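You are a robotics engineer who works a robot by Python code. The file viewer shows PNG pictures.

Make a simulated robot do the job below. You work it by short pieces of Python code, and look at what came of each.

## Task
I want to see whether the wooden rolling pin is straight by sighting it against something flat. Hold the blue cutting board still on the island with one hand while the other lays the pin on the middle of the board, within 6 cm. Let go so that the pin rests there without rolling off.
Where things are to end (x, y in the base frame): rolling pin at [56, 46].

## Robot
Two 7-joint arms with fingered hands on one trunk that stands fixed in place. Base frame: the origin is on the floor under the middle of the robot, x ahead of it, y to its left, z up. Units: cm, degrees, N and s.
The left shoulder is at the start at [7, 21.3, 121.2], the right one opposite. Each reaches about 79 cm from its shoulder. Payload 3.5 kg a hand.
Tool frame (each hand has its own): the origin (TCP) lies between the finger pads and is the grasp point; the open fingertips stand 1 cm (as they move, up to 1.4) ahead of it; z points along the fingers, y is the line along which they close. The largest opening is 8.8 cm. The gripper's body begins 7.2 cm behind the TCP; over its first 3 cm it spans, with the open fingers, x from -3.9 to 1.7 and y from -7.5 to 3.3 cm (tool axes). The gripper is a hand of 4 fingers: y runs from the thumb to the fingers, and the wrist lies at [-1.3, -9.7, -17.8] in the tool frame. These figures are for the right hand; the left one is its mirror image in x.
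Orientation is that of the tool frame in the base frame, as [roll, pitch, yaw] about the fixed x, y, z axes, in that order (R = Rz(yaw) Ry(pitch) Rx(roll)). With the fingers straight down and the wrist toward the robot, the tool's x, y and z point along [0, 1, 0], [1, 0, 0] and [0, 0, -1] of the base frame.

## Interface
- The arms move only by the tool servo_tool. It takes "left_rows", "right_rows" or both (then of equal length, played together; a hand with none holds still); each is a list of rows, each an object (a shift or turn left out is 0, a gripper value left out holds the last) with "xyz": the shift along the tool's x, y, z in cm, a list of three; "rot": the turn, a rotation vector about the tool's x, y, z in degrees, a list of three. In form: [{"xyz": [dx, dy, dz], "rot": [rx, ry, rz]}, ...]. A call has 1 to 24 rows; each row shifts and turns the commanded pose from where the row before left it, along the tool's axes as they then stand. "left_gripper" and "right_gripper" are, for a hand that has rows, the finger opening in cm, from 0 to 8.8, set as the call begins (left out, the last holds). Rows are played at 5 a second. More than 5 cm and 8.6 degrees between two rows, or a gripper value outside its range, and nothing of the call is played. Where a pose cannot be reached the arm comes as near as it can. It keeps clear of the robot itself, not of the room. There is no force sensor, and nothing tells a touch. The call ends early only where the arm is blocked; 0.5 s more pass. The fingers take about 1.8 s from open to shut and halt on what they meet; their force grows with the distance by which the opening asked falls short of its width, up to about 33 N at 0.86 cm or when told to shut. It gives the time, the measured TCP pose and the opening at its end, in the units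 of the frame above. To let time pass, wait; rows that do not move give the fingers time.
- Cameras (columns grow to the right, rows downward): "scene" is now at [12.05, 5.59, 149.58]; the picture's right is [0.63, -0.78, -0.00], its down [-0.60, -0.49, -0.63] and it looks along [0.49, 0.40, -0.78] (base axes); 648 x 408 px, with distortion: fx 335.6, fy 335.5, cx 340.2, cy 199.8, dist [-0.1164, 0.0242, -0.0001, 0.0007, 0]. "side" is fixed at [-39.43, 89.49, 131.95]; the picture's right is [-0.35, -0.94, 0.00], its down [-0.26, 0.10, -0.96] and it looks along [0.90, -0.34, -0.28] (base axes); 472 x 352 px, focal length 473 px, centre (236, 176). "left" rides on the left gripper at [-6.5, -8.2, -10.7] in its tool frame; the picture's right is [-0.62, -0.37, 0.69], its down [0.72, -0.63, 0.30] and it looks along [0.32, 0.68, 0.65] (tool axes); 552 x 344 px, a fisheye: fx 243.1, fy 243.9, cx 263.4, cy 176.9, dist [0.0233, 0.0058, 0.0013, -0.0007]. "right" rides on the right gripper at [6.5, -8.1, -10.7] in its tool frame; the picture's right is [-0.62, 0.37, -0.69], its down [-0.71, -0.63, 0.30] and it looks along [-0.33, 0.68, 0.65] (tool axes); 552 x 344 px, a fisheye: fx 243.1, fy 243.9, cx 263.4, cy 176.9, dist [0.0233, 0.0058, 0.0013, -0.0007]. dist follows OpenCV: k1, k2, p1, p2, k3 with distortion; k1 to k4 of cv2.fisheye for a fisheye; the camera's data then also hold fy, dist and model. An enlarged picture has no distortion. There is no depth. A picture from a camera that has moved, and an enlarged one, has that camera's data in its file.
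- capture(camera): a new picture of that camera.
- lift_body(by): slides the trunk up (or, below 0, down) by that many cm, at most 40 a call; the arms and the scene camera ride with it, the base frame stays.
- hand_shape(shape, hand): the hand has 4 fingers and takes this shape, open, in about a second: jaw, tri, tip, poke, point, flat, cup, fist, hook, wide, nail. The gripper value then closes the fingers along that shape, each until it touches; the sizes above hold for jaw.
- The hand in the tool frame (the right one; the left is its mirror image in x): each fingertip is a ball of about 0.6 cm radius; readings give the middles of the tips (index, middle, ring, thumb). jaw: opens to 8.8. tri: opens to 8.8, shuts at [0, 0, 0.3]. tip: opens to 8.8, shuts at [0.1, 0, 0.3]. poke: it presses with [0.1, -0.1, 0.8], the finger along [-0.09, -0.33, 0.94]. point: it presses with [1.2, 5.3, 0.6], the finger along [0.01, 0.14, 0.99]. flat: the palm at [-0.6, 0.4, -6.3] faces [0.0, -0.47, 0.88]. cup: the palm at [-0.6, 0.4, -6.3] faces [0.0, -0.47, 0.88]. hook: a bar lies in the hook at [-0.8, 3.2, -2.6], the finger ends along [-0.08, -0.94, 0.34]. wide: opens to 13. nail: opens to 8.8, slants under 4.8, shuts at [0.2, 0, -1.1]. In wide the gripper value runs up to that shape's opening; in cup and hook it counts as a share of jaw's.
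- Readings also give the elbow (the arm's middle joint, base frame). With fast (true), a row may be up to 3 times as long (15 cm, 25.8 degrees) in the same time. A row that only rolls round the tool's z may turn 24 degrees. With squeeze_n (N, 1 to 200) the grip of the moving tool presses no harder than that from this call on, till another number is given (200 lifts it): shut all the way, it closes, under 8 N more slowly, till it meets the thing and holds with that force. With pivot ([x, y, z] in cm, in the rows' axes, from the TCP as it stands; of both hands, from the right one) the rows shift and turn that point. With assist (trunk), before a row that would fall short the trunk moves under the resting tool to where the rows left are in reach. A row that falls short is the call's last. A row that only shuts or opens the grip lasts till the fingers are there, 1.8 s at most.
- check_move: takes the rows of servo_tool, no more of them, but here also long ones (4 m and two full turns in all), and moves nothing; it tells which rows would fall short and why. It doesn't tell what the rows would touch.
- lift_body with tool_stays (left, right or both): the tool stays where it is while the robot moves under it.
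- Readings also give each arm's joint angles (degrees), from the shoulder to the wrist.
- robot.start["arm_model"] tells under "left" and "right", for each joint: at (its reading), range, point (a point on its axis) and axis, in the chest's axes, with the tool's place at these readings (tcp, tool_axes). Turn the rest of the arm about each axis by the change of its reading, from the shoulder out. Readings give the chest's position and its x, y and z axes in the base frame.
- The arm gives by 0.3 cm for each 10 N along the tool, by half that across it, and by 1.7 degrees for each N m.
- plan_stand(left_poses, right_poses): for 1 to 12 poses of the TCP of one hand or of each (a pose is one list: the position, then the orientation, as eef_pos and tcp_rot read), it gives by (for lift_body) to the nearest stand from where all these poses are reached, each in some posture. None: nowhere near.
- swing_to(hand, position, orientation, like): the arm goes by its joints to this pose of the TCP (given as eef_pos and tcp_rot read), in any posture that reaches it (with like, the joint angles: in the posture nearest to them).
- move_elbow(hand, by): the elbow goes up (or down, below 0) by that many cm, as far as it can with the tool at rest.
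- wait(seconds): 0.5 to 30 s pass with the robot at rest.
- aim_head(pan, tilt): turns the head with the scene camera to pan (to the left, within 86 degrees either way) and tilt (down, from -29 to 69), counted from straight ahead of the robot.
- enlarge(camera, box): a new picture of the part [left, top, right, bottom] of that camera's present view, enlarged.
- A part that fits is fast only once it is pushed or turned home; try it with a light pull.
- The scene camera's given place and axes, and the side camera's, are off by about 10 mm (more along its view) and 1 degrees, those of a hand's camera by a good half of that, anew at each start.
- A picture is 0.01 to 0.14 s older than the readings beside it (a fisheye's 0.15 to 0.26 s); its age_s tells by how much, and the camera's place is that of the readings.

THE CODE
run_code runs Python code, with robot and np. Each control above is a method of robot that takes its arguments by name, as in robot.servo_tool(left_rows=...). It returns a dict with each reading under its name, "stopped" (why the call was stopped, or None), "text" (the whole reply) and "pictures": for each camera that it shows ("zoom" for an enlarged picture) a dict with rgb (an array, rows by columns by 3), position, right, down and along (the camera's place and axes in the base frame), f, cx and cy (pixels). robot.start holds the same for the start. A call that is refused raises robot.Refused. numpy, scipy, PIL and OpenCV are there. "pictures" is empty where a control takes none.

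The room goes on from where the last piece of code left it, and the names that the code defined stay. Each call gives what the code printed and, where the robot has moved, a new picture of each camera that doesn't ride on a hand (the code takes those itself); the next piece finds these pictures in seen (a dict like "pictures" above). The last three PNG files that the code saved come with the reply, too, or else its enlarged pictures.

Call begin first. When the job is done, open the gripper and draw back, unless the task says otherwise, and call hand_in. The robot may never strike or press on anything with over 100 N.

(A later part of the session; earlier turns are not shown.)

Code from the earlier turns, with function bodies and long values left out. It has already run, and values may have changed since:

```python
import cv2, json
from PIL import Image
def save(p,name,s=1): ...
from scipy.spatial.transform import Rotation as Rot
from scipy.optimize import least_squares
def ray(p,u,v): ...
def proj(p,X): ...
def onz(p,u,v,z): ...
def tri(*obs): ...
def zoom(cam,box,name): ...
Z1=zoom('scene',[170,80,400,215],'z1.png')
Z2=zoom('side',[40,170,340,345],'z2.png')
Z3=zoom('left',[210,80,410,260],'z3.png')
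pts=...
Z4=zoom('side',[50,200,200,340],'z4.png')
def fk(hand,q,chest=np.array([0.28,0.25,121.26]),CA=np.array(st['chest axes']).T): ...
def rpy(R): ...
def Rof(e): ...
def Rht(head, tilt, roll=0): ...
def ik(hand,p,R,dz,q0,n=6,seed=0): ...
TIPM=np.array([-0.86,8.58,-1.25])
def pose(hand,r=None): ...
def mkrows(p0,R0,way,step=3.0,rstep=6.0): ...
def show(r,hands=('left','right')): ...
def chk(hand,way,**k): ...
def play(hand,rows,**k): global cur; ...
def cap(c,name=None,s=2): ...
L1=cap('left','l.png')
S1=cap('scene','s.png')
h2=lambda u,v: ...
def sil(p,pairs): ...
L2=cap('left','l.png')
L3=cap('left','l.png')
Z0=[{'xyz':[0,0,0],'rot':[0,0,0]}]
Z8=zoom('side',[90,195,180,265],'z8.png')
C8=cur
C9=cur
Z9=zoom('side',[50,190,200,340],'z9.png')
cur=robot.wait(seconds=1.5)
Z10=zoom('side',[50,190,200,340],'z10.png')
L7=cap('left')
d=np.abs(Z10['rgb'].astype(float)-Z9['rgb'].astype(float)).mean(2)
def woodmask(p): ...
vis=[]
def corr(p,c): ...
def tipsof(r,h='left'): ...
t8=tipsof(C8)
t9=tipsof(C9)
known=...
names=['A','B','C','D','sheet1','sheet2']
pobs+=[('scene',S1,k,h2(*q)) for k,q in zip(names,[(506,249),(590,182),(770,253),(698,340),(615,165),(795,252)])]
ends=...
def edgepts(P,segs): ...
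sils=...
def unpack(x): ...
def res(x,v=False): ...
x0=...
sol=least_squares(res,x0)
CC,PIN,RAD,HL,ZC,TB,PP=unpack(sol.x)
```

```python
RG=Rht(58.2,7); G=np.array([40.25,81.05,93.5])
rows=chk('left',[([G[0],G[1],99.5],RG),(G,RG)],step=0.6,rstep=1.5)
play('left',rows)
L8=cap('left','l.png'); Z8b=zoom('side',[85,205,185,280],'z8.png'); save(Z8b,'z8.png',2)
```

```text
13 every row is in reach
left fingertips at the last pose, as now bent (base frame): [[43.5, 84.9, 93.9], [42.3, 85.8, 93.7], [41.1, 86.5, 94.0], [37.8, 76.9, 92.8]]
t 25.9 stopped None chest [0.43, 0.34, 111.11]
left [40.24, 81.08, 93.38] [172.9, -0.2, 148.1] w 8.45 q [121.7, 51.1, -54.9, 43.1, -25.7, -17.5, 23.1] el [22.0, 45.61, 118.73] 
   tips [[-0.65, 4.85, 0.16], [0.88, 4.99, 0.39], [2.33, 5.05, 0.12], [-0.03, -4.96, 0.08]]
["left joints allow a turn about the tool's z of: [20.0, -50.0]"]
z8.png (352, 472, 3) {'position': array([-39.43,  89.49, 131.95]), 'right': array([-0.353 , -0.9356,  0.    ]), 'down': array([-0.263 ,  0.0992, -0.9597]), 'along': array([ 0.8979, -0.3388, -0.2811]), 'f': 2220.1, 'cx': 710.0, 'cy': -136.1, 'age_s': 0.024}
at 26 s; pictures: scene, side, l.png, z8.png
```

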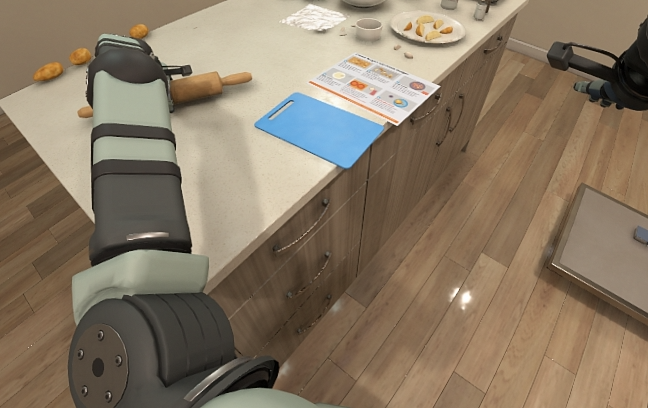

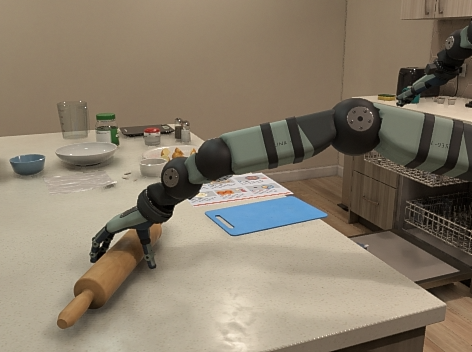

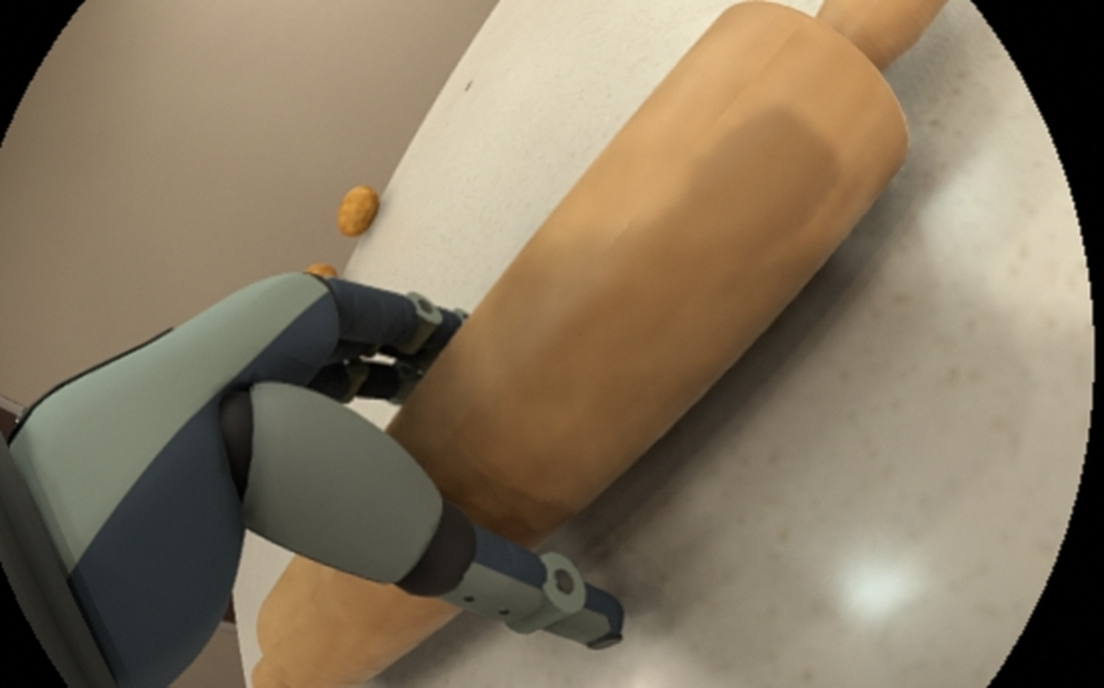

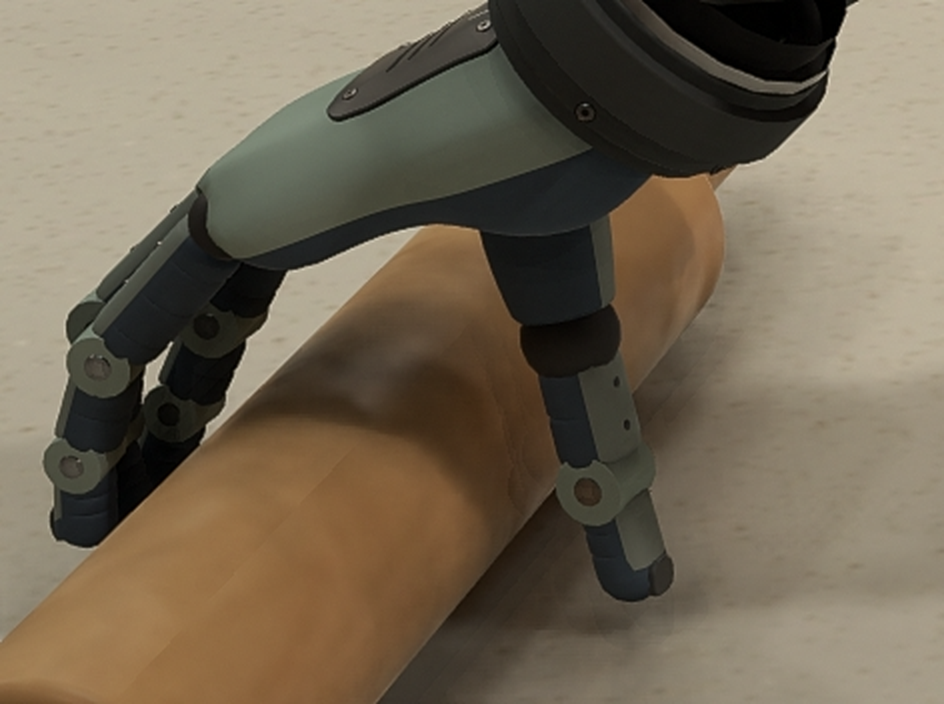

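```python
play('left',Z0*3,left_gripper=6.8)
play('left',Z0*9,left_gripper=0)
L9=cap('left','l.png'); Z8b=zoom('side',[85,205,185,280],'z8.png'); save(Z8b,'z8.png',2)
def fitpin(P,segs,cam,r=RAD):
    Pc=corr(P,CC[cam]); return [ray(Pc,*q) for q in edgepts(P,segs)]
```

```text
t 27.9 stopped None chest [0.42, 0.34, 111.11]
left [40.25, 81.19, 93.39] [173.0, -0.2, 148.1] w 6.86 q [121.5, 51.3, -54.6, 42.6, -25.7, -17.8, 23.1] el [22.0, 45.92, 118.3] 
   tips [[-0.51, 3.97, 0.27], [0.86, 3.97, 0.23], [2.24, 4.19, -0.02], [-0.04, -4.13, 0.35]]
["left joints allow a turn about the tool's z of: [20.0, -50.0]"]
t 31.7 stopped None chest [0.37, 0.44, 111.1]
left [40.24, 81.24, 93.44] [173.0, -0.2, 148.1] w 3.84 q [122.0, 51.1, -55.0, 43.1, -25.7, -17.6, 23.0] el [21.93, 45.86, 118.65] 
   tips [[-0.46, 2.84, 0.28], [0.96, 2.76, 0.35], [2.4, 2.86, 0.09], [-0.06, -2.83, 0.22]]
["left joints allow a turn about the tool's z of: [20.0, -50.0]"]
z8.png (352, 472, 3) {'position': array([-39.43,  89.49, 131.95]), 'right': array([-0.353 , -0.9356,  0.    ]), 'down': array([-0.263 ,  0.0992, -0.9597]), 'along': array([ 0.8979, -0.3388, -0.2811]), 'f': 2220.1, 'cx': 710.0, 'cy': -136.1, 'age_s': 0.048}
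at 32 s; pictures: scene, side, l.png, z8.png
```

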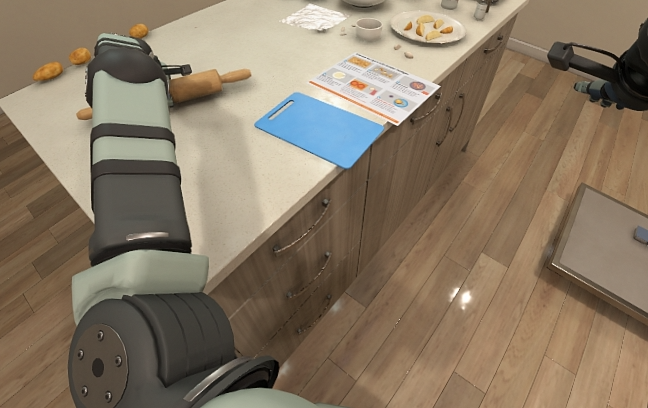

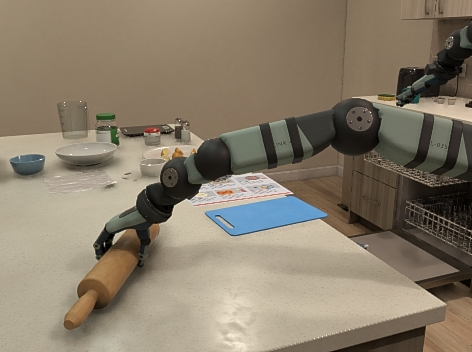

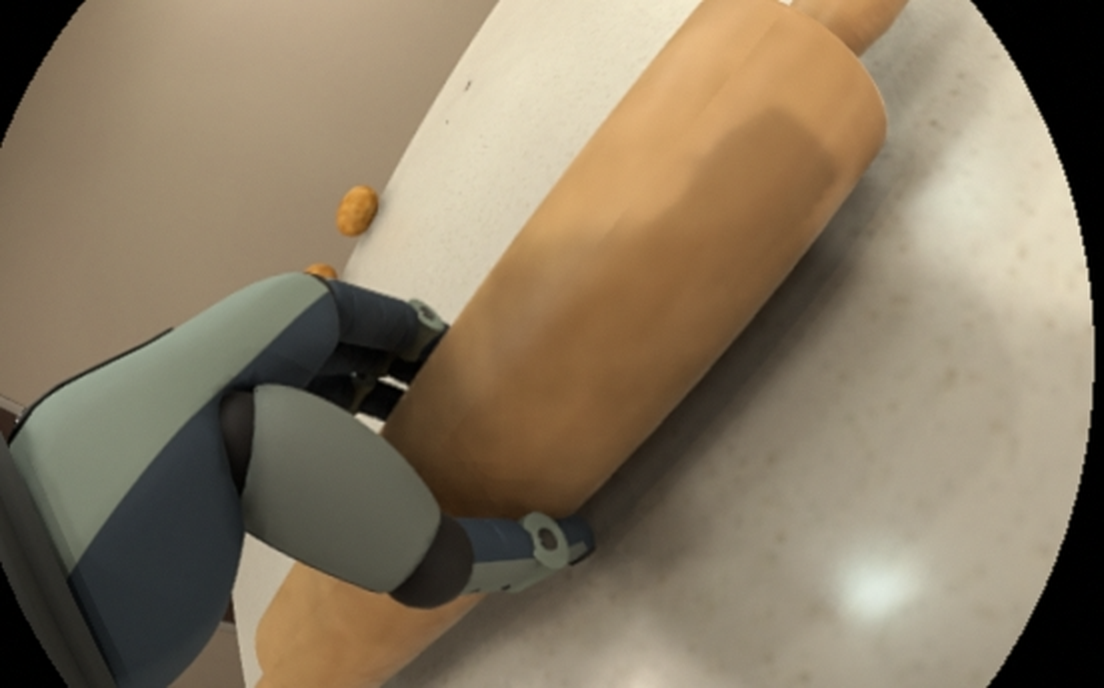

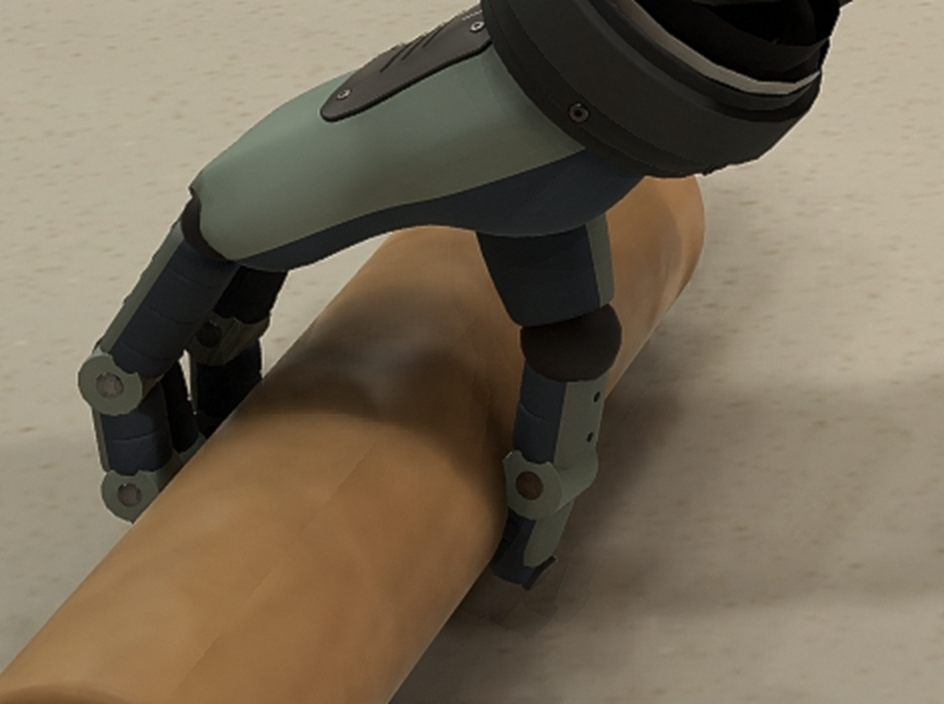

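```python
p,R=pose('left'); PG,RGm=p.copy(),R.copy()
ZG=zoom('side',[50,190,200,340],'zg.png')
play('left',mkrows(p,R,[(p+[0,0,2],R)],step=0.3))
L10=cap('left','l.png'); Z11=zoom('side',[50,190,200,340],'z5.png')
```

```text
zg.png (352, 472, 3) {'position': array([-39.43,  89.49, 131.95]), 'right': array([-0.353 , -0.9356,  0.    ]), 'down': array([-0.263 ,  0.0992, -0.9597]), 'along': array([ 0.8979, -0.3388, -0.2811]), 'f': 1110.1, 'cx': 496.5, 'cy': -32.9, 'age_s': 0.048}
t 34.2 stopped None chest [0.36, 0.45, 111.1]
left [40.46, 81.11, 95.45] [173.0, -0.1, 148.1] w 3.78 q [124.9, 50.3, -56.7, 42.9, -26.1, -19.8, 22.9] el [21.55, 45.6, 119.51] 
   tips [[-0.41, 2.74, 0.29], [0.96, 2.76, 0.35], [2.4, 2.86, 0.09], [0.0, -2.72, 0.15]]
["left joints allow a turn about the tool's z of: [20.0, -50.0]"]
z5.png (352, 472, 3) {'position': array([-39.43,  89.49, 131.95]), 'right': array([-0.353 , -0.9356,  0.    ]), 'down': array([-0.263 ,  0.0992, -0.9597]), 'along': array([ 0.8979, -0.3388, -0.2811]), 'f': 1110.1, 'cx': 496.5, 'cy': -32.9, 'age_s': 0.034}
at 34 s; pictures: scene, side, zg.png, l.png, z5.png
```

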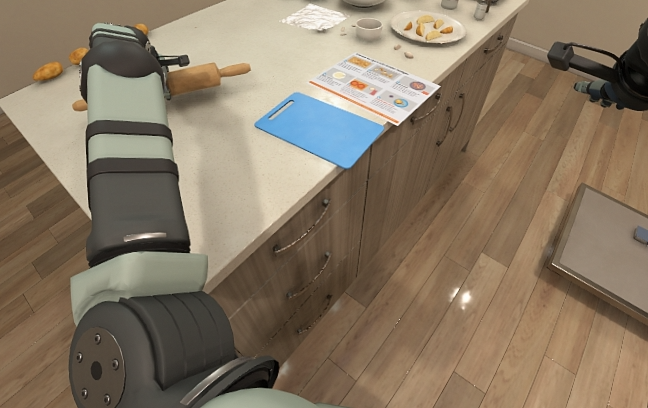

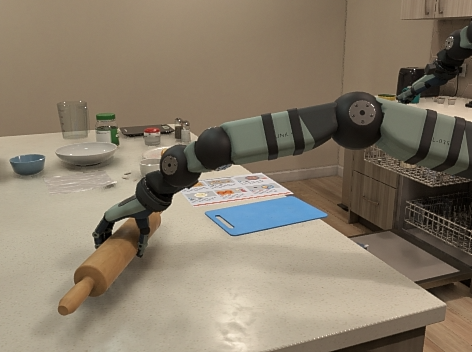

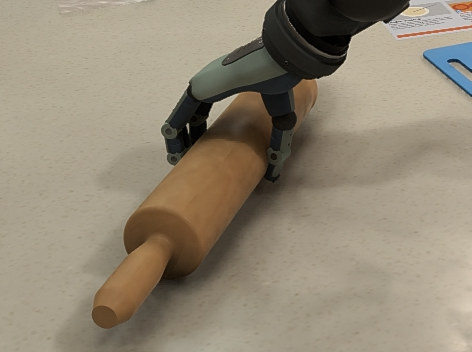

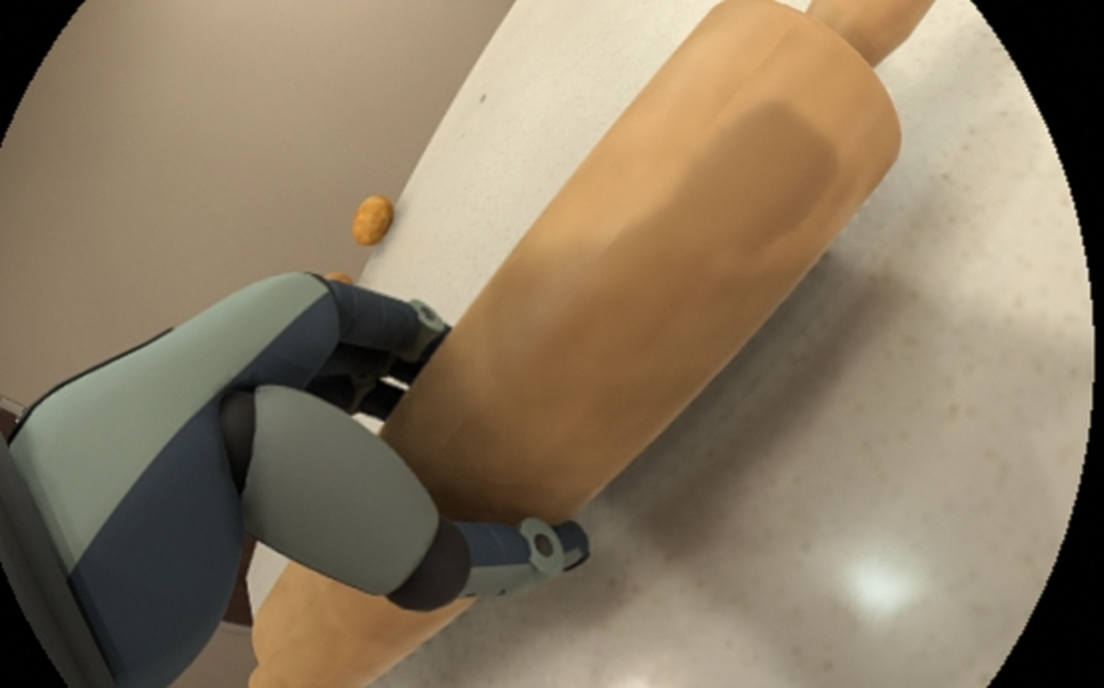

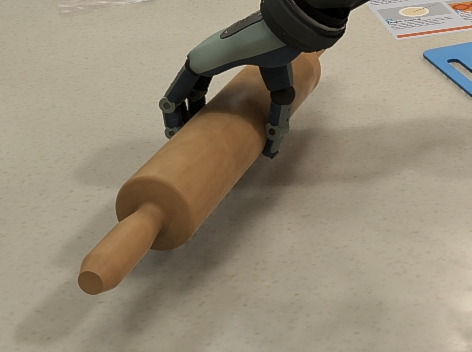

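```python
RH=Rht(62,21); TIP=np.array([52.7,38.5,92.6])
def holdpose(tip): return (np.array(tip)-RH@TIPM,RH)
print(holdpose(TIP)[0])
way=[holdpose(TIP+[0,-2,9]),holdpose(TIP+[0,0,4]),holdpose(TIP+[0,0,-0.6])]
rows=chk('right',way,step=2.5,rstep=5)
```

```text
[48.39044594 32.22675447 88.35822746]
19 every row is in reach
right fingertips at the last pose, as now bent (base frame): [[50.7, 38.4, 92.3], [52.7, 38.3, 92.2], [54.0, 36.9, 92.7], [46.7, 36.4, 93.2]]
at 34 s; pictures: scene, side
```

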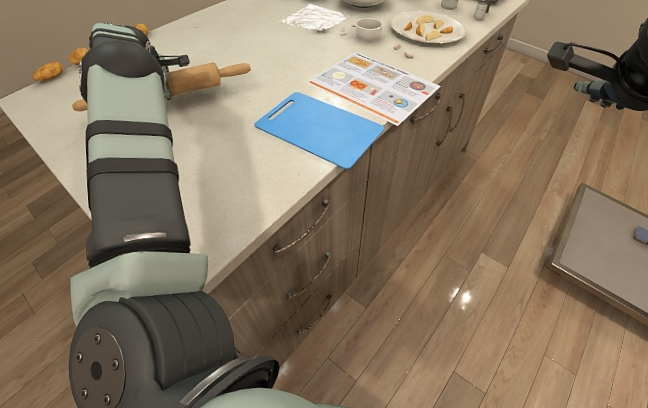

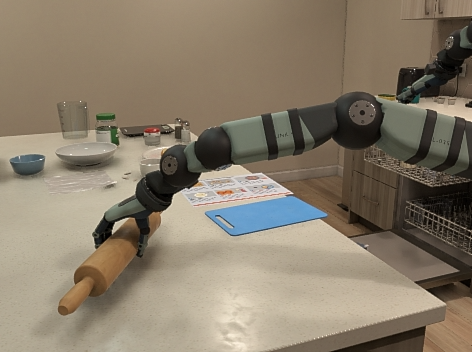

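```python
ZB0=zoom('scene',[240,75,410,190],'zb0.png'); ZS0=zoom('side',[190,160,360,270],'zs0.png')
rows=mkrows(*pose('right'),way[:2],step=2.2,rstep=4.5)
play('right',rows); show(cur,('left',)); print(tipsof(cur,'right').round(2))
R1=cap('right','r.png'); ZB=zoom('scene',[240,75,440,230],'zb.png'); ZS=zoom('side',[190,140,400,290],'zs.png')
```

```text
zb0.png (411, 648, 3) {'position': array([ 12.13,   5.9 , 139.51]), 'right': array([ 6.287e-01, -7.777e-01,  7.000e-04]), 'down': array([-0.6054, -0.49  , -0.6273]), 'along': array([ 0.4882,  0.3939, -0.7788]), 'f': 1162.8, 'cx': 378.9, 'cy': 444.4, 'age_s': 0.043}
zs0.png (352, 472, 3) {'position': array([-39.43,  89.49, 131.95]), 'right': array([-0.353 , -0.9356,  0.    ]), 'down': array([-0.263 ,  0.0992, -0.9597]), 'along': array([ 0.8979, -0.3388, -0.2811]), 'f': 1313.4, 'cx': 127.7, 'cy': 67.7, 'age_s': 0.034}
t 39.4 stopped None chest [0.38, 0.5, 111.24]
right [48.45, 32.17, 92.47] [158.9, 0.2, 152.2] w 0.0 q [105.2, -21.3, 63.6, 65.7, 16.2, 7.2, -54.0] el [32.98, -8.18, 117.12] 
   tips [[0.93, 7.84, -1.72], [-0.91, 8.64, -1.29], [-2.66, 8.31, -2.06], [3.53, 4.77, -4.0]]
["right joints allow a turn about the tool's z of: [20.0, -30.0]"]
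t 39.4 stopped None chest [0.38, 0.5, 111.24]
left [40.49, 81.15, 95.46] [173.0, -0.2, 148.1] w 3.78 q [124.8, 50.3, -56.6, 42.9, -26.1, -19.7, 22.9] el [21.74, 45.7, 119.82] 
   tips [[-0.69, 2.7, 0.28], [0.91, 2.87, 0.33], [2.4, 2.86, 0.09], [0.02, -2.8, 0.2]]
[[50.74 38.53 96.89]
 [52.78 38.47 96.79]
 [54.06 37.14 97.39]
 [46.71 36.49 97.91]]
zb.png (411, 648, 3) {'position': array([ 12.14,   5.96, 139.62]), 'right': array([ 0.6286, -0.7777,  0.001 ]), 'down': array([-0.6054, -0.4902, -0.627 ]), 'along': array([ 0.4881,  0.3935, -0.779 ]), 'f': 867.3, 'cx': 324.6, 'cy': 331.5, 'age_s': 0.037}
zs.png (352, 472, 3) {'position': array([-39.43,  89.49, 131.95]), 'right': array([-0.353 , -0.9356,  0.    ]), 'down': array([-0.263 ,  0.0992, -0.9597]), 'along': array([ 0.8979, -0.3388, -0.2811]), 'f': 1063.2, 'cx': 103.4, 'cy': 88.3, 'age_s': 0.027}
at 39 s; pictures: scene, side, r.png, zb.png, zs.png
```

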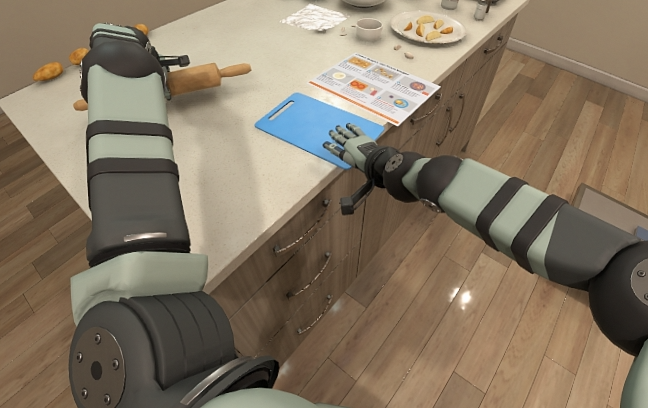

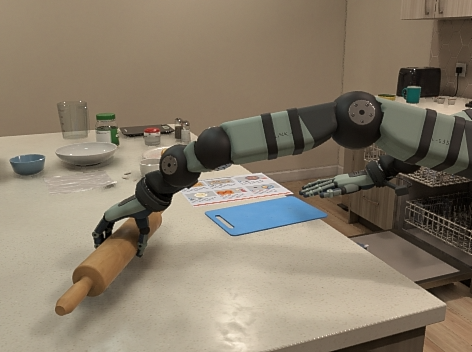

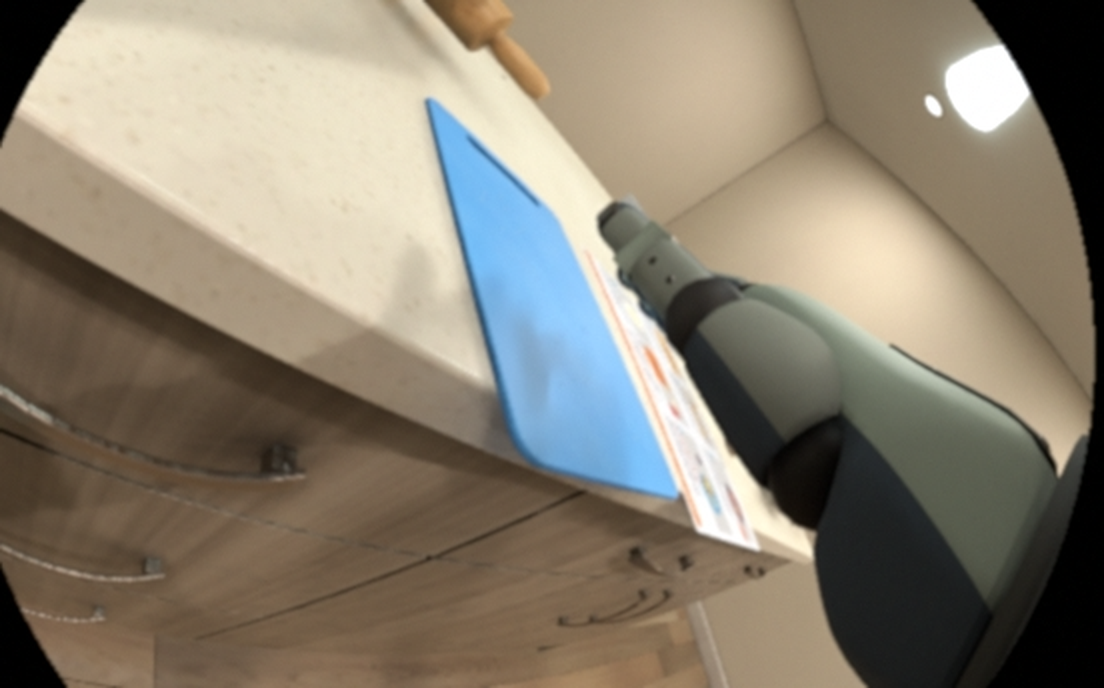

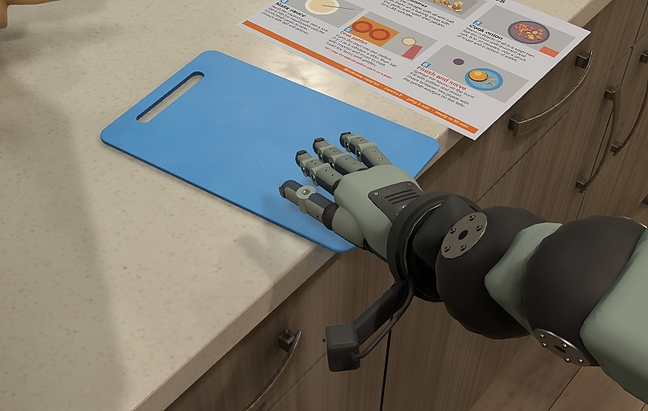

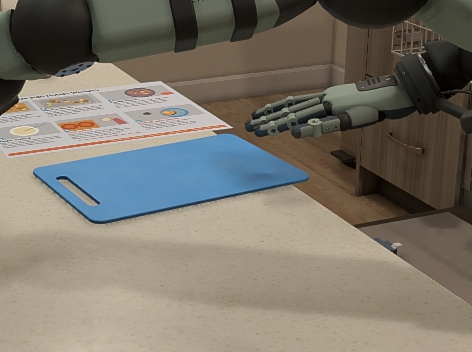

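```python
for h,t in ((64,15),(64,17),(64,19)):
    RH=Rht(h,t); TIP=np.array([52.7,38.9,92.6])
    rows=mkrows(*pose('right'),[holdpose(TIP+[0,0,3]),holdpose(TIP+[0,0,-0.7])],step=0.8,rstep=2)
    tx=robot.check_move(right_rows=rows)['text']; print(h,t,tx)
    if tx.startswith('every'): break
rows=mkrows(*pose('right'),[holdpose(TIP+[0,0,3]),holdpose(TIP+[0,0,0.9])],step=0.7,rstep=2)
if tx.startswith('every'):
    play('right',rows); print(tipsof(cur,'right').round(2))
    R1=cap('right','r.png'); ZS=zoom('side',[260,170,370,245],'zs.png'); save(ZS,'zs.png',2)
```

```text
64 15 every row is in reach
right fingertips at the last pose, as now bent (base frame): [[50.6, 38.8, 92.2], [52.6, 38.8, 92.0], [54.0, 37.5, 92.6], [46.7, 36.7, 93.5]]
t 41.2 stopped None chest [0.33, 0.54, 111.01]
right [48.37, 32.11, 90.2] [165.1, -0.1, 153.9] w 0.0 q [96.0, -22.7, 75.3, 55.9, 29.1, 3.1, -69.4] el [32.9, -6.99, 112.93] 
   tips [[0.93, 7.84, -1.72], [-0.91, 8.64, -1.29], [-2.66, 8.31, -2.06], [3.53, 4.77, -4.0]]
["right joints allow a turn about the tool's z of: [10.0, -10.0]"]
[[50.68 38.92 93.88]
 [52.72 38.91 93.67]
 [54.07 37.67 94.32]
 [46.78 36.87 95.3 ]]
zs.png (352, 472, 3) {'position': array([-39.43,  89.49, 131.95]), 'right': array([-0.353 , -0.9356,  0.    ]), 'down': array([-0.263 ,  0.0992, -0.9597]), 'along': array([ 0.8979, -0.3388, -0.2811]), 'f': 2029.8, 'cx': -103.0, 'cy': 40.8, 'age_s': 0.043}
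at 41 s; pictures: scene, side, r.png, zs.png
```

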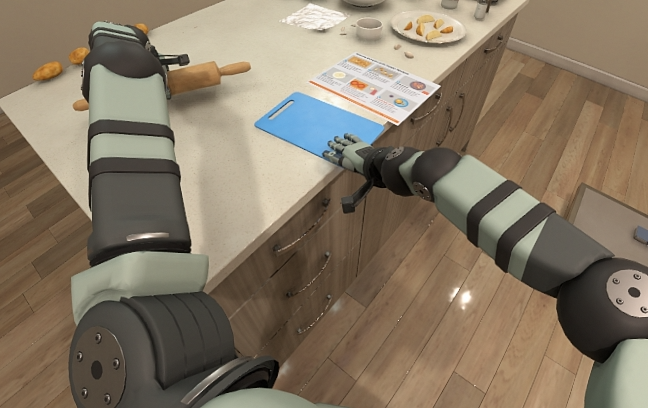

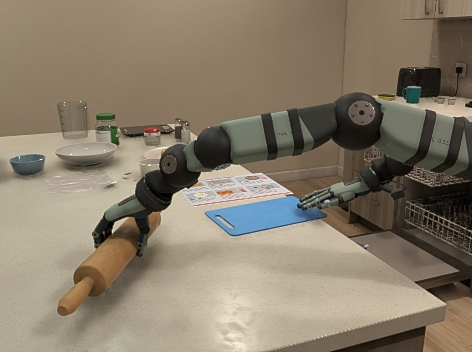

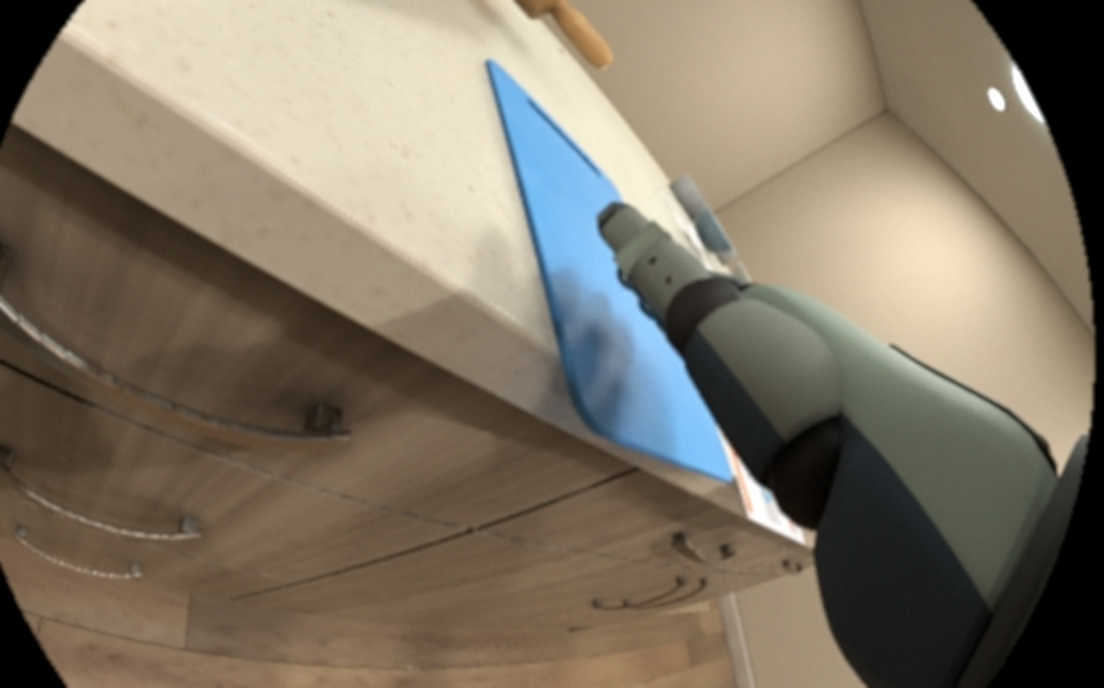

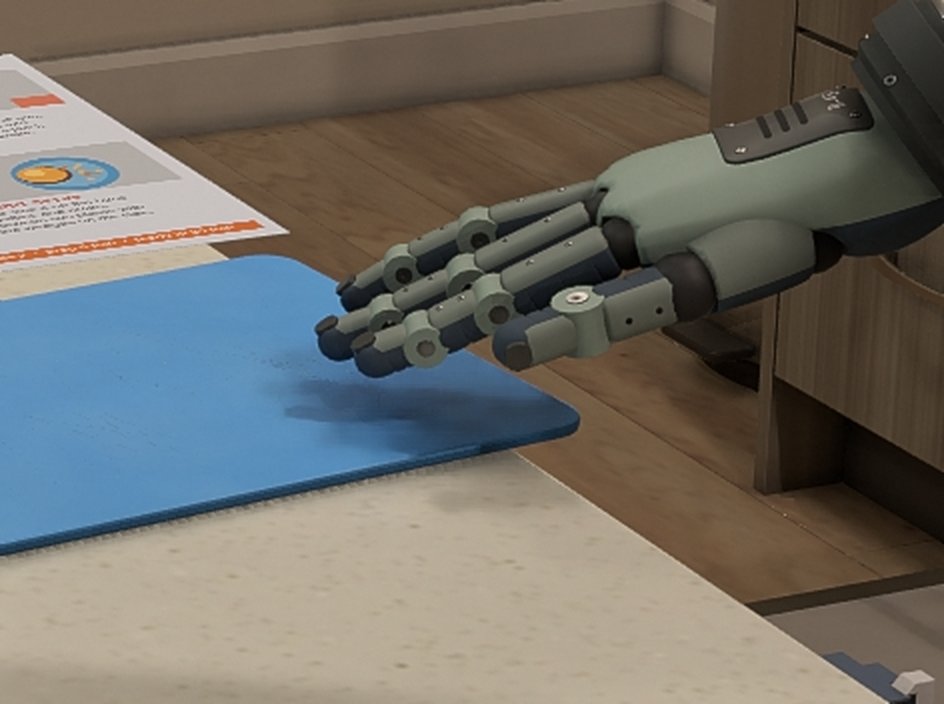

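```python
def dz(hand,d,n=1,quiet=True,**k):
    global cur
    p,R=pose(hand)
    rows=[{'xyz':(R.T@np.array([0,0,d/n])).tolist(),'rot':[0,0,0]}]*n
    cur=robot.servo_tool(**{hand+'_rows':rows},**k); return cur
z0=pose('right')[0][2]; tot=0
for i in range(5):
    dz('right',-0.3); tot-=0.3
    T=tipsof(cur,'right'); lag=cur['right_eef_pos'][2]-(z0+tot)
    print(round(tot,2),cur['stopped'],cur['right_eef_pos'],cur['right_tcp_rot'],'lag',round(lag,2),T[:,2].round(2),cur['right_fingertips'][:3])
    if lag>0.3: break
R1=cap('right','r.png'); ZS=zoom('side',[260,170,370,245],'zs.png'); save(ZS,'zs.png',2)
```

```text
-0.3 None [48.38, 32.09, 89.78] [165.1, -0.1, 153.9] lag -0.12 [93.46 93.25 93.9  94.88] [[0.93, 7.84, -1.72], [-0.91, 8.64, -1.29], [-2.66, 8.31, -2.06]]
-0.6 None [48.45, 31.92, 89.39] [165.2, -0.1, 153.9] lag -0.21 [93.06 92.84 93.5  94.48] [[0.93, 7.84, -1.72], [-0.91, 8.64, -1.29], [-2.66, 8.31, -2.06]]
-0.9 None [48.49, 32.15, 89.2] [165.2, -0.1, 153.9] lag -0.1 [92.87 92.65 93.31 94.29] [[0.93, 7.84, -1.72], [-0.91, 8.64, -1.29], [-2.66, 8.31, -2.06]]
-1.2 None [48.47, 32.1, 88.87] [165.1, -0.1, 153.9] lag -0.13 [92.55 92.39 92.99 93.97] [[0.93, 7.84, -1.72], [-0.89, 8.65, -1.34], [-2.66, 8.31, -2.06]]
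-1.5 None [48.31, 31.93, 88.59] [164.8, -0.1, 153.8] lag -0.11 [92.31 92.29 92.75 93.71] [[0.93, 7.84, -1.72], [-0.93, 8.8, -1.44], [-2.66, 8.31, -2.06]]
zs.png (352, 472, 3) {'position': array([-39.43,  89.49, 131.95]), 'right': array([-0.353 , -0.9356,  0.    ]), 'down': array([-0.263 ,  0.0992, -0.9597]), 'along': array([ 0.8979, -0.3388, -0.2811]), 'f': 2029.8, 'cx': -103.0, 'cy': 40.8, 'age_s': 0.03}
at 44 s; pictures: scene, side, r.png, zs.png
```

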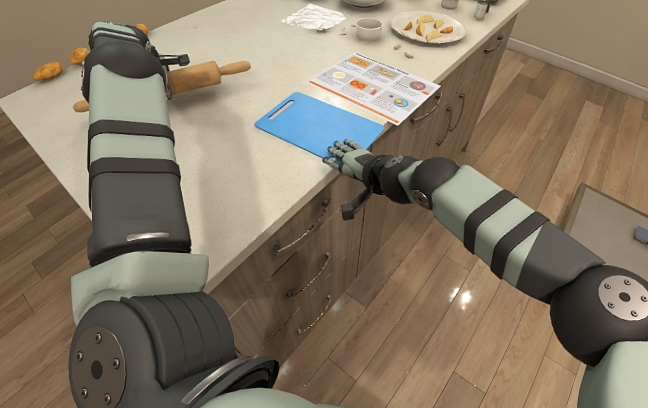

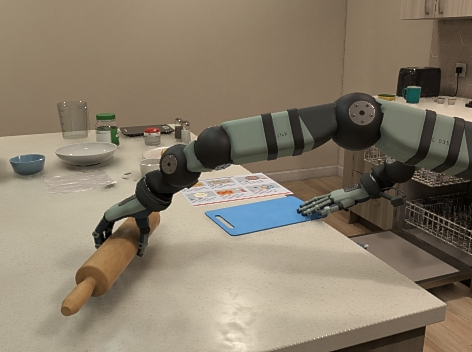

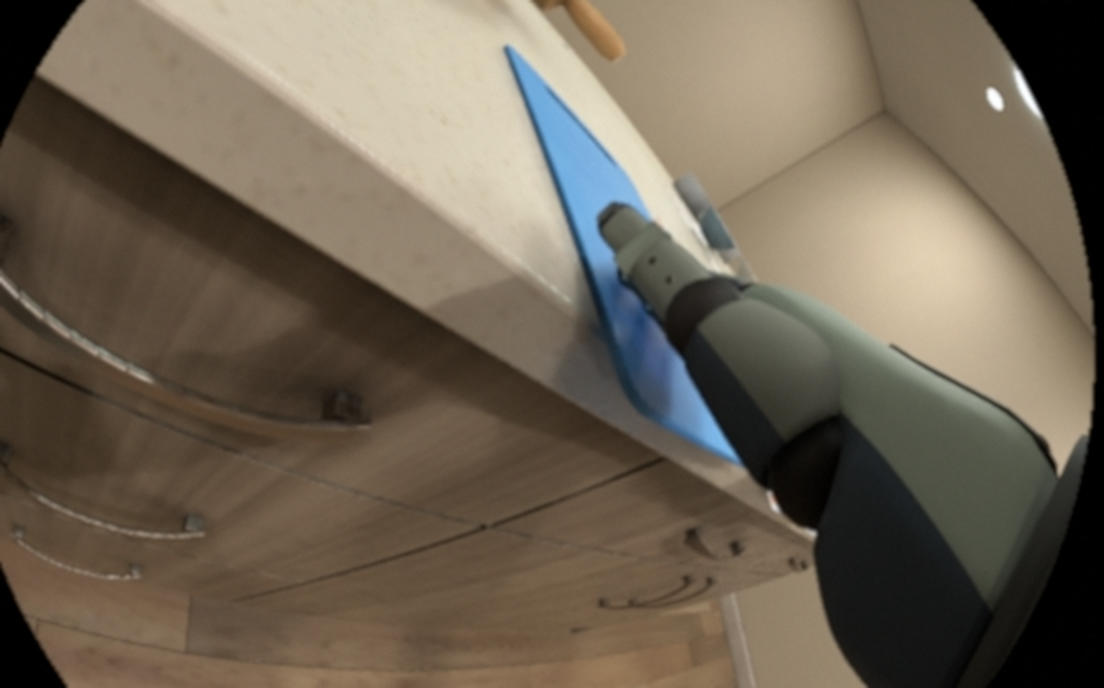

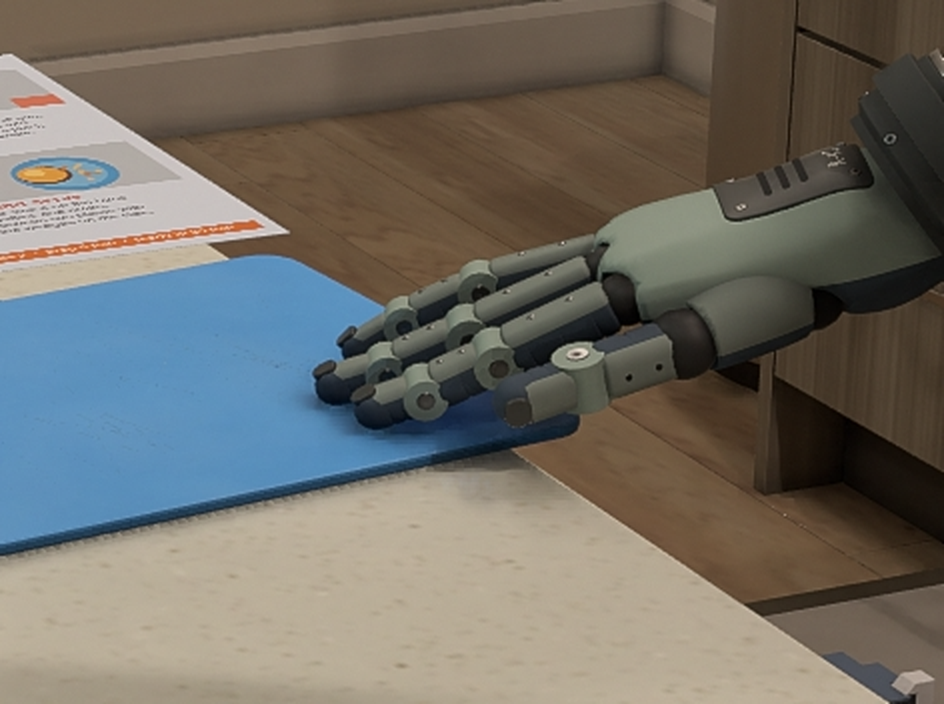

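```python
for i in range(2):
    dz('right',-0.25); tot-=0.25
    T=tipsof(cur,'right'); lag=cur['right_eef_pos'][2]-(z0+tot)
    print(round(tot,2),cur['stopped'],cur['right_eef_pos'],cur['right_tcp_rot'],'lag',round(lag,2),T[:,2].round(2),cur['right_fingertips'][:3])
show(cur,('left',))
L11=cap('left','l.png'); ZS=zoom('side',[260,170,370,245],'zs.png'); save(ZS,'zs.png',2); Z12=zoom('side',[50,190,200,340],'z5.png')
```

```text
-1.75 None [48.26, 32.1, 88.33] [164.9, -0.1, 153.8] lag -0.12 [92.27 92.35 92.48 93.44] [[0.89, 7.96, -1.93], [-0.85, 8.97, -1.75], [-2.66, 8.31, -2.06]]
-2.0 None [48.25, 31.93, 88.2] [164.8, -0.1, 153.8] lag 0.0 [92.22 92.31 92.35 93.32] [[0.98, 8.02, -1.99], [-0.89, 9.11, -1.79], [-2.77, 8.12, -2.1]]
t 45.9 stopped None chest [0.3, 0.53, 111.02]
left [40.52, 81.14, 95.48] [173.0, -0.2, 148.1] w 3.72 q [124.2, 50.1, -58.0, 42.4, -27.6, -19.5, 24.7] el [22.09, 45.49, 119.35] 
   tips [[-0.63, 2.69, 0.27], [0.86, 2.78, 0.34], [2.31, 2.87, -0.01], [0.1, -2.81, 0.16]]
zs.png (352, 472, 3) {'position': array([-39.43,  89.49, 131.95]), 'right': array([-0.353 , -0.9356,  0.    ]), 'down': array([-0.263 ,  0.0992, -0.9597]), 'along': array([ 0.8979, -0.3388, -0.2811]), 'f': 2029.8, 'cx': -103.0, 'cy': 40.8, 'age_s': 0.032}
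z5.png (352, 472, 3) {'position': array([-39.43,  89.49, 131.95]), 'right': array([-0.353 , -0.9356,  0.    ]), 'down': array([-0.263 ,  0.0992, -0.9597]), 'along': array([ 0.8979, -0.3388, -0.2811]), 'f': 1110.1, 'cx': 496.5, 'cy': -32.9, 'age_s': 0.032}
at 46 s; pictures: scene, side, l.png, zs.png, z5.png
```

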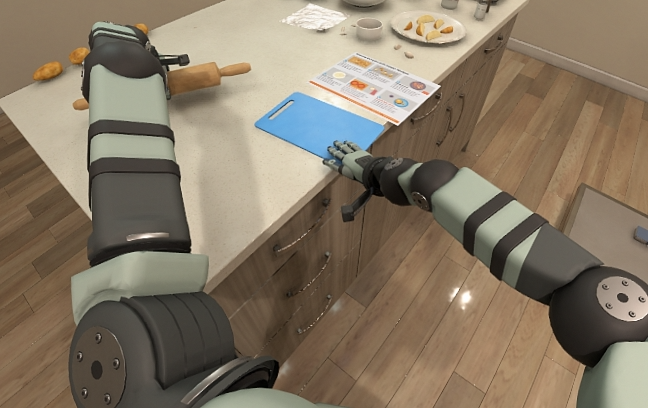

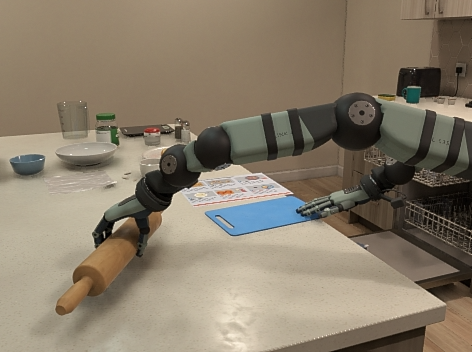

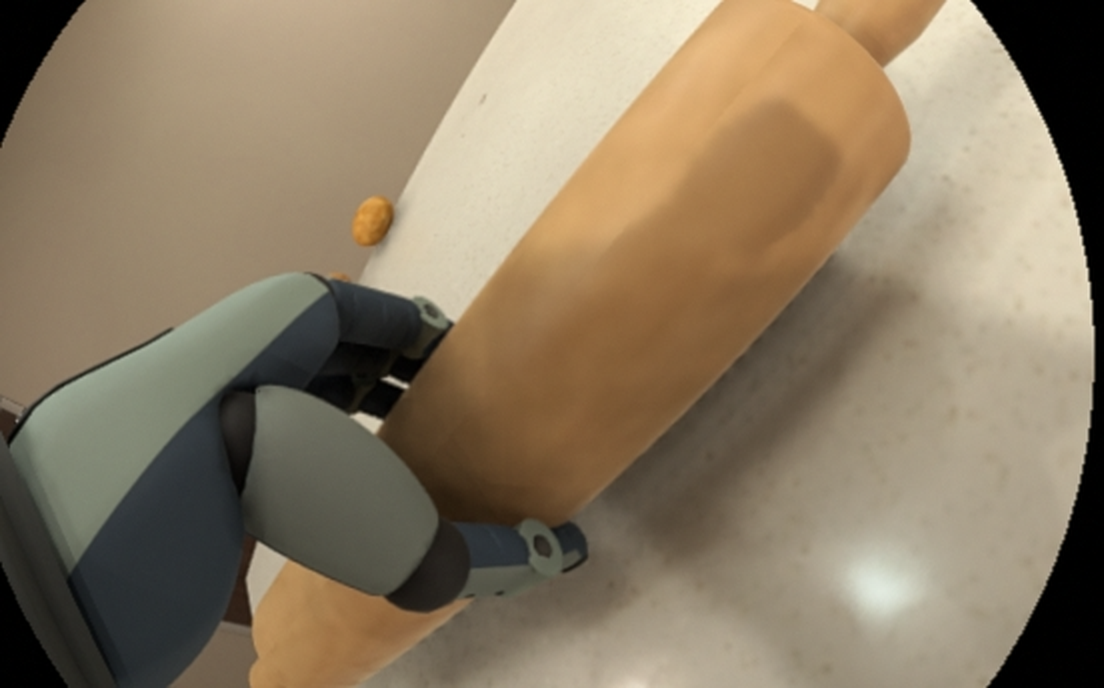

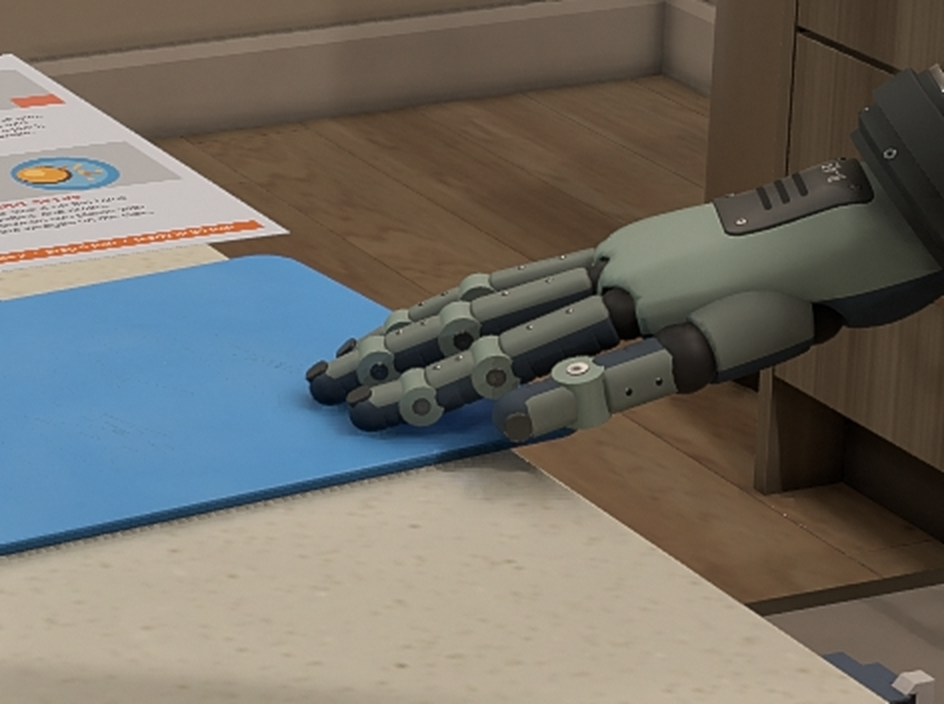

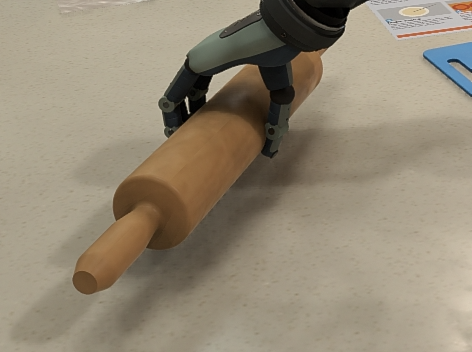

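```python
dz('right',-0.2); show(cur,('right',))
RP=Rht(48,7); PL=np.array([56.2,46.15,93.9])
p,R=pose('left')
wayL=[(p+[-0.5,-1,4],R),(PL+[0,0,5.5],RP),(PL,RP)]
rows=chk('left',wayL,step=2.5,rstep=3)
```

```text
t 46.6 stopped None chest [0.28, 0.5, 111.02]
right [48.39, 31.98, 88.04] [164.5, 0.0, 154.0] w 0.0 q [92.1, -22.5, 75.1, 55.3, 27.5, 5.2, -72.7] el [33.22, -7.69, 111.33] 
   tips [[1.05, 8.21, -2.23], [-0.89, 9.11, -1.79], [-2.73, 8.32, -2.13], [3.53, 4.77, -4.0]]
21 every row is in reach
left fingertips at the last pose, as now bent (base frame): [[58.3, 47.7, 94.0], [57.2, 48.7, 94.0], [56.2, 49.7, 94.3], [54.1, 44.1, 93.4]]
at 47 s; pictures: scene, side
```

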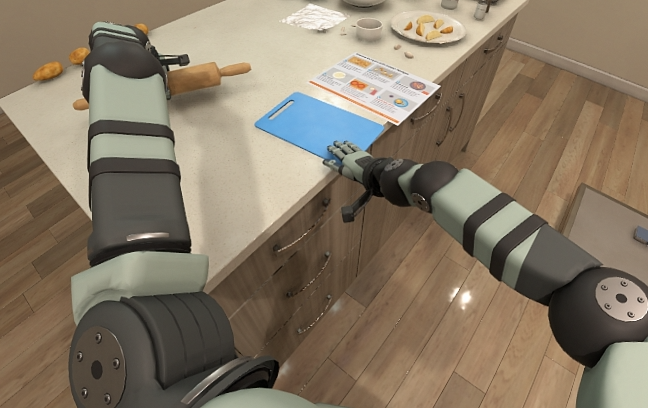

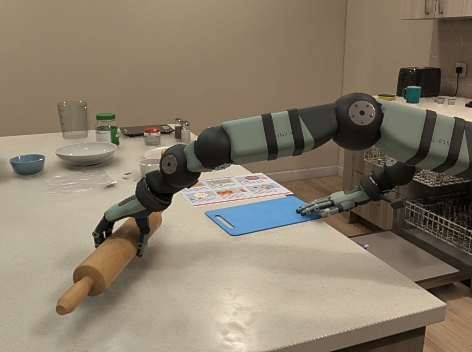

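```python
from scipy.spatial.transform import Slerp
def smooth(p0,R0,p1,R1,n):
    s=np.linspace(0,1,n+1)[1:]; s=3*s**2-2*s**3
    sl=Slerp([0,1],Rot.from_matrix([R0,R1]))
    return mkrows(p0,R0,[(p0+(np.array(p1)-p0)*a,sl(min(a,1)).as_matrix()) for a in s],step=5,rstep=8)
p,R=pose('left'); p1=p+[-0.3,-0.6,3.5]
play('left',smooth(p,R,p1,R,6))
p,R=pose('left')
play('left',smooth(p,R,[52,56,99.2],Rht(50,7),22)); show(cur,('right',))
L12=cap('left','l.png'); R2=cap('right','r.png')
```

```text
t 48.2 stopped None chest [0.37, 0.34, 111.11]
left [40.0, 80.53, 99.13] [173.0, -0.2, 148.1] w 3.76 q [130.6, 46.9, -62.8, 45.9, -28.8, -21.4, 24.0] el [21.8, 44.44, 121.54] 
   tips [[-0.63, 2.69, 0.27], [0.86, 2.78, 0.34], [2.31, 2.87, -0.01], [-0.11, -2.9, 0.19]]
["left joints allow a turn about the tool's z of: [20.0, -50.0]"]
t 53.8 stopped None chest [0.41, 0.31, 111.09]
left [51.87, 55.91, 98.95] [173.3, -0.1, 139.9] w 3.72 q [131.8, 3.4, -54.7, 91.7, -21.8, -5.0, 31.7] el [29.78, 25.69, 129.47] 
   tips [[-0.35, 2.72, 0.24], [0.85, 2.66, 0.34], [2.24, 2.72, -0.04], [-0.02, -2.8, 0.21]]
["left joints allow a turn about the tool's z of: [80.0, -100.0]"]
t 53.8 stopped None chest [0.41, 0.31, 111.09]
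right [48.36, 32.01, 88.12] [164.1, 0.0, 153.9] w 8.07 q [92.0, -22.6, 75.1, 55.3, 27.1, 5.4, -72.8] el [33.33, -7.66, 111.33] 
   tips [[0.94, 8.13, -2.12], [-0.87, 8.9, -1.52], [-2.68, 8.21, -1.97], [3.41, 4.71, -4.0]]
at 54 s; pictures: scene, side, l.png, r.png
```

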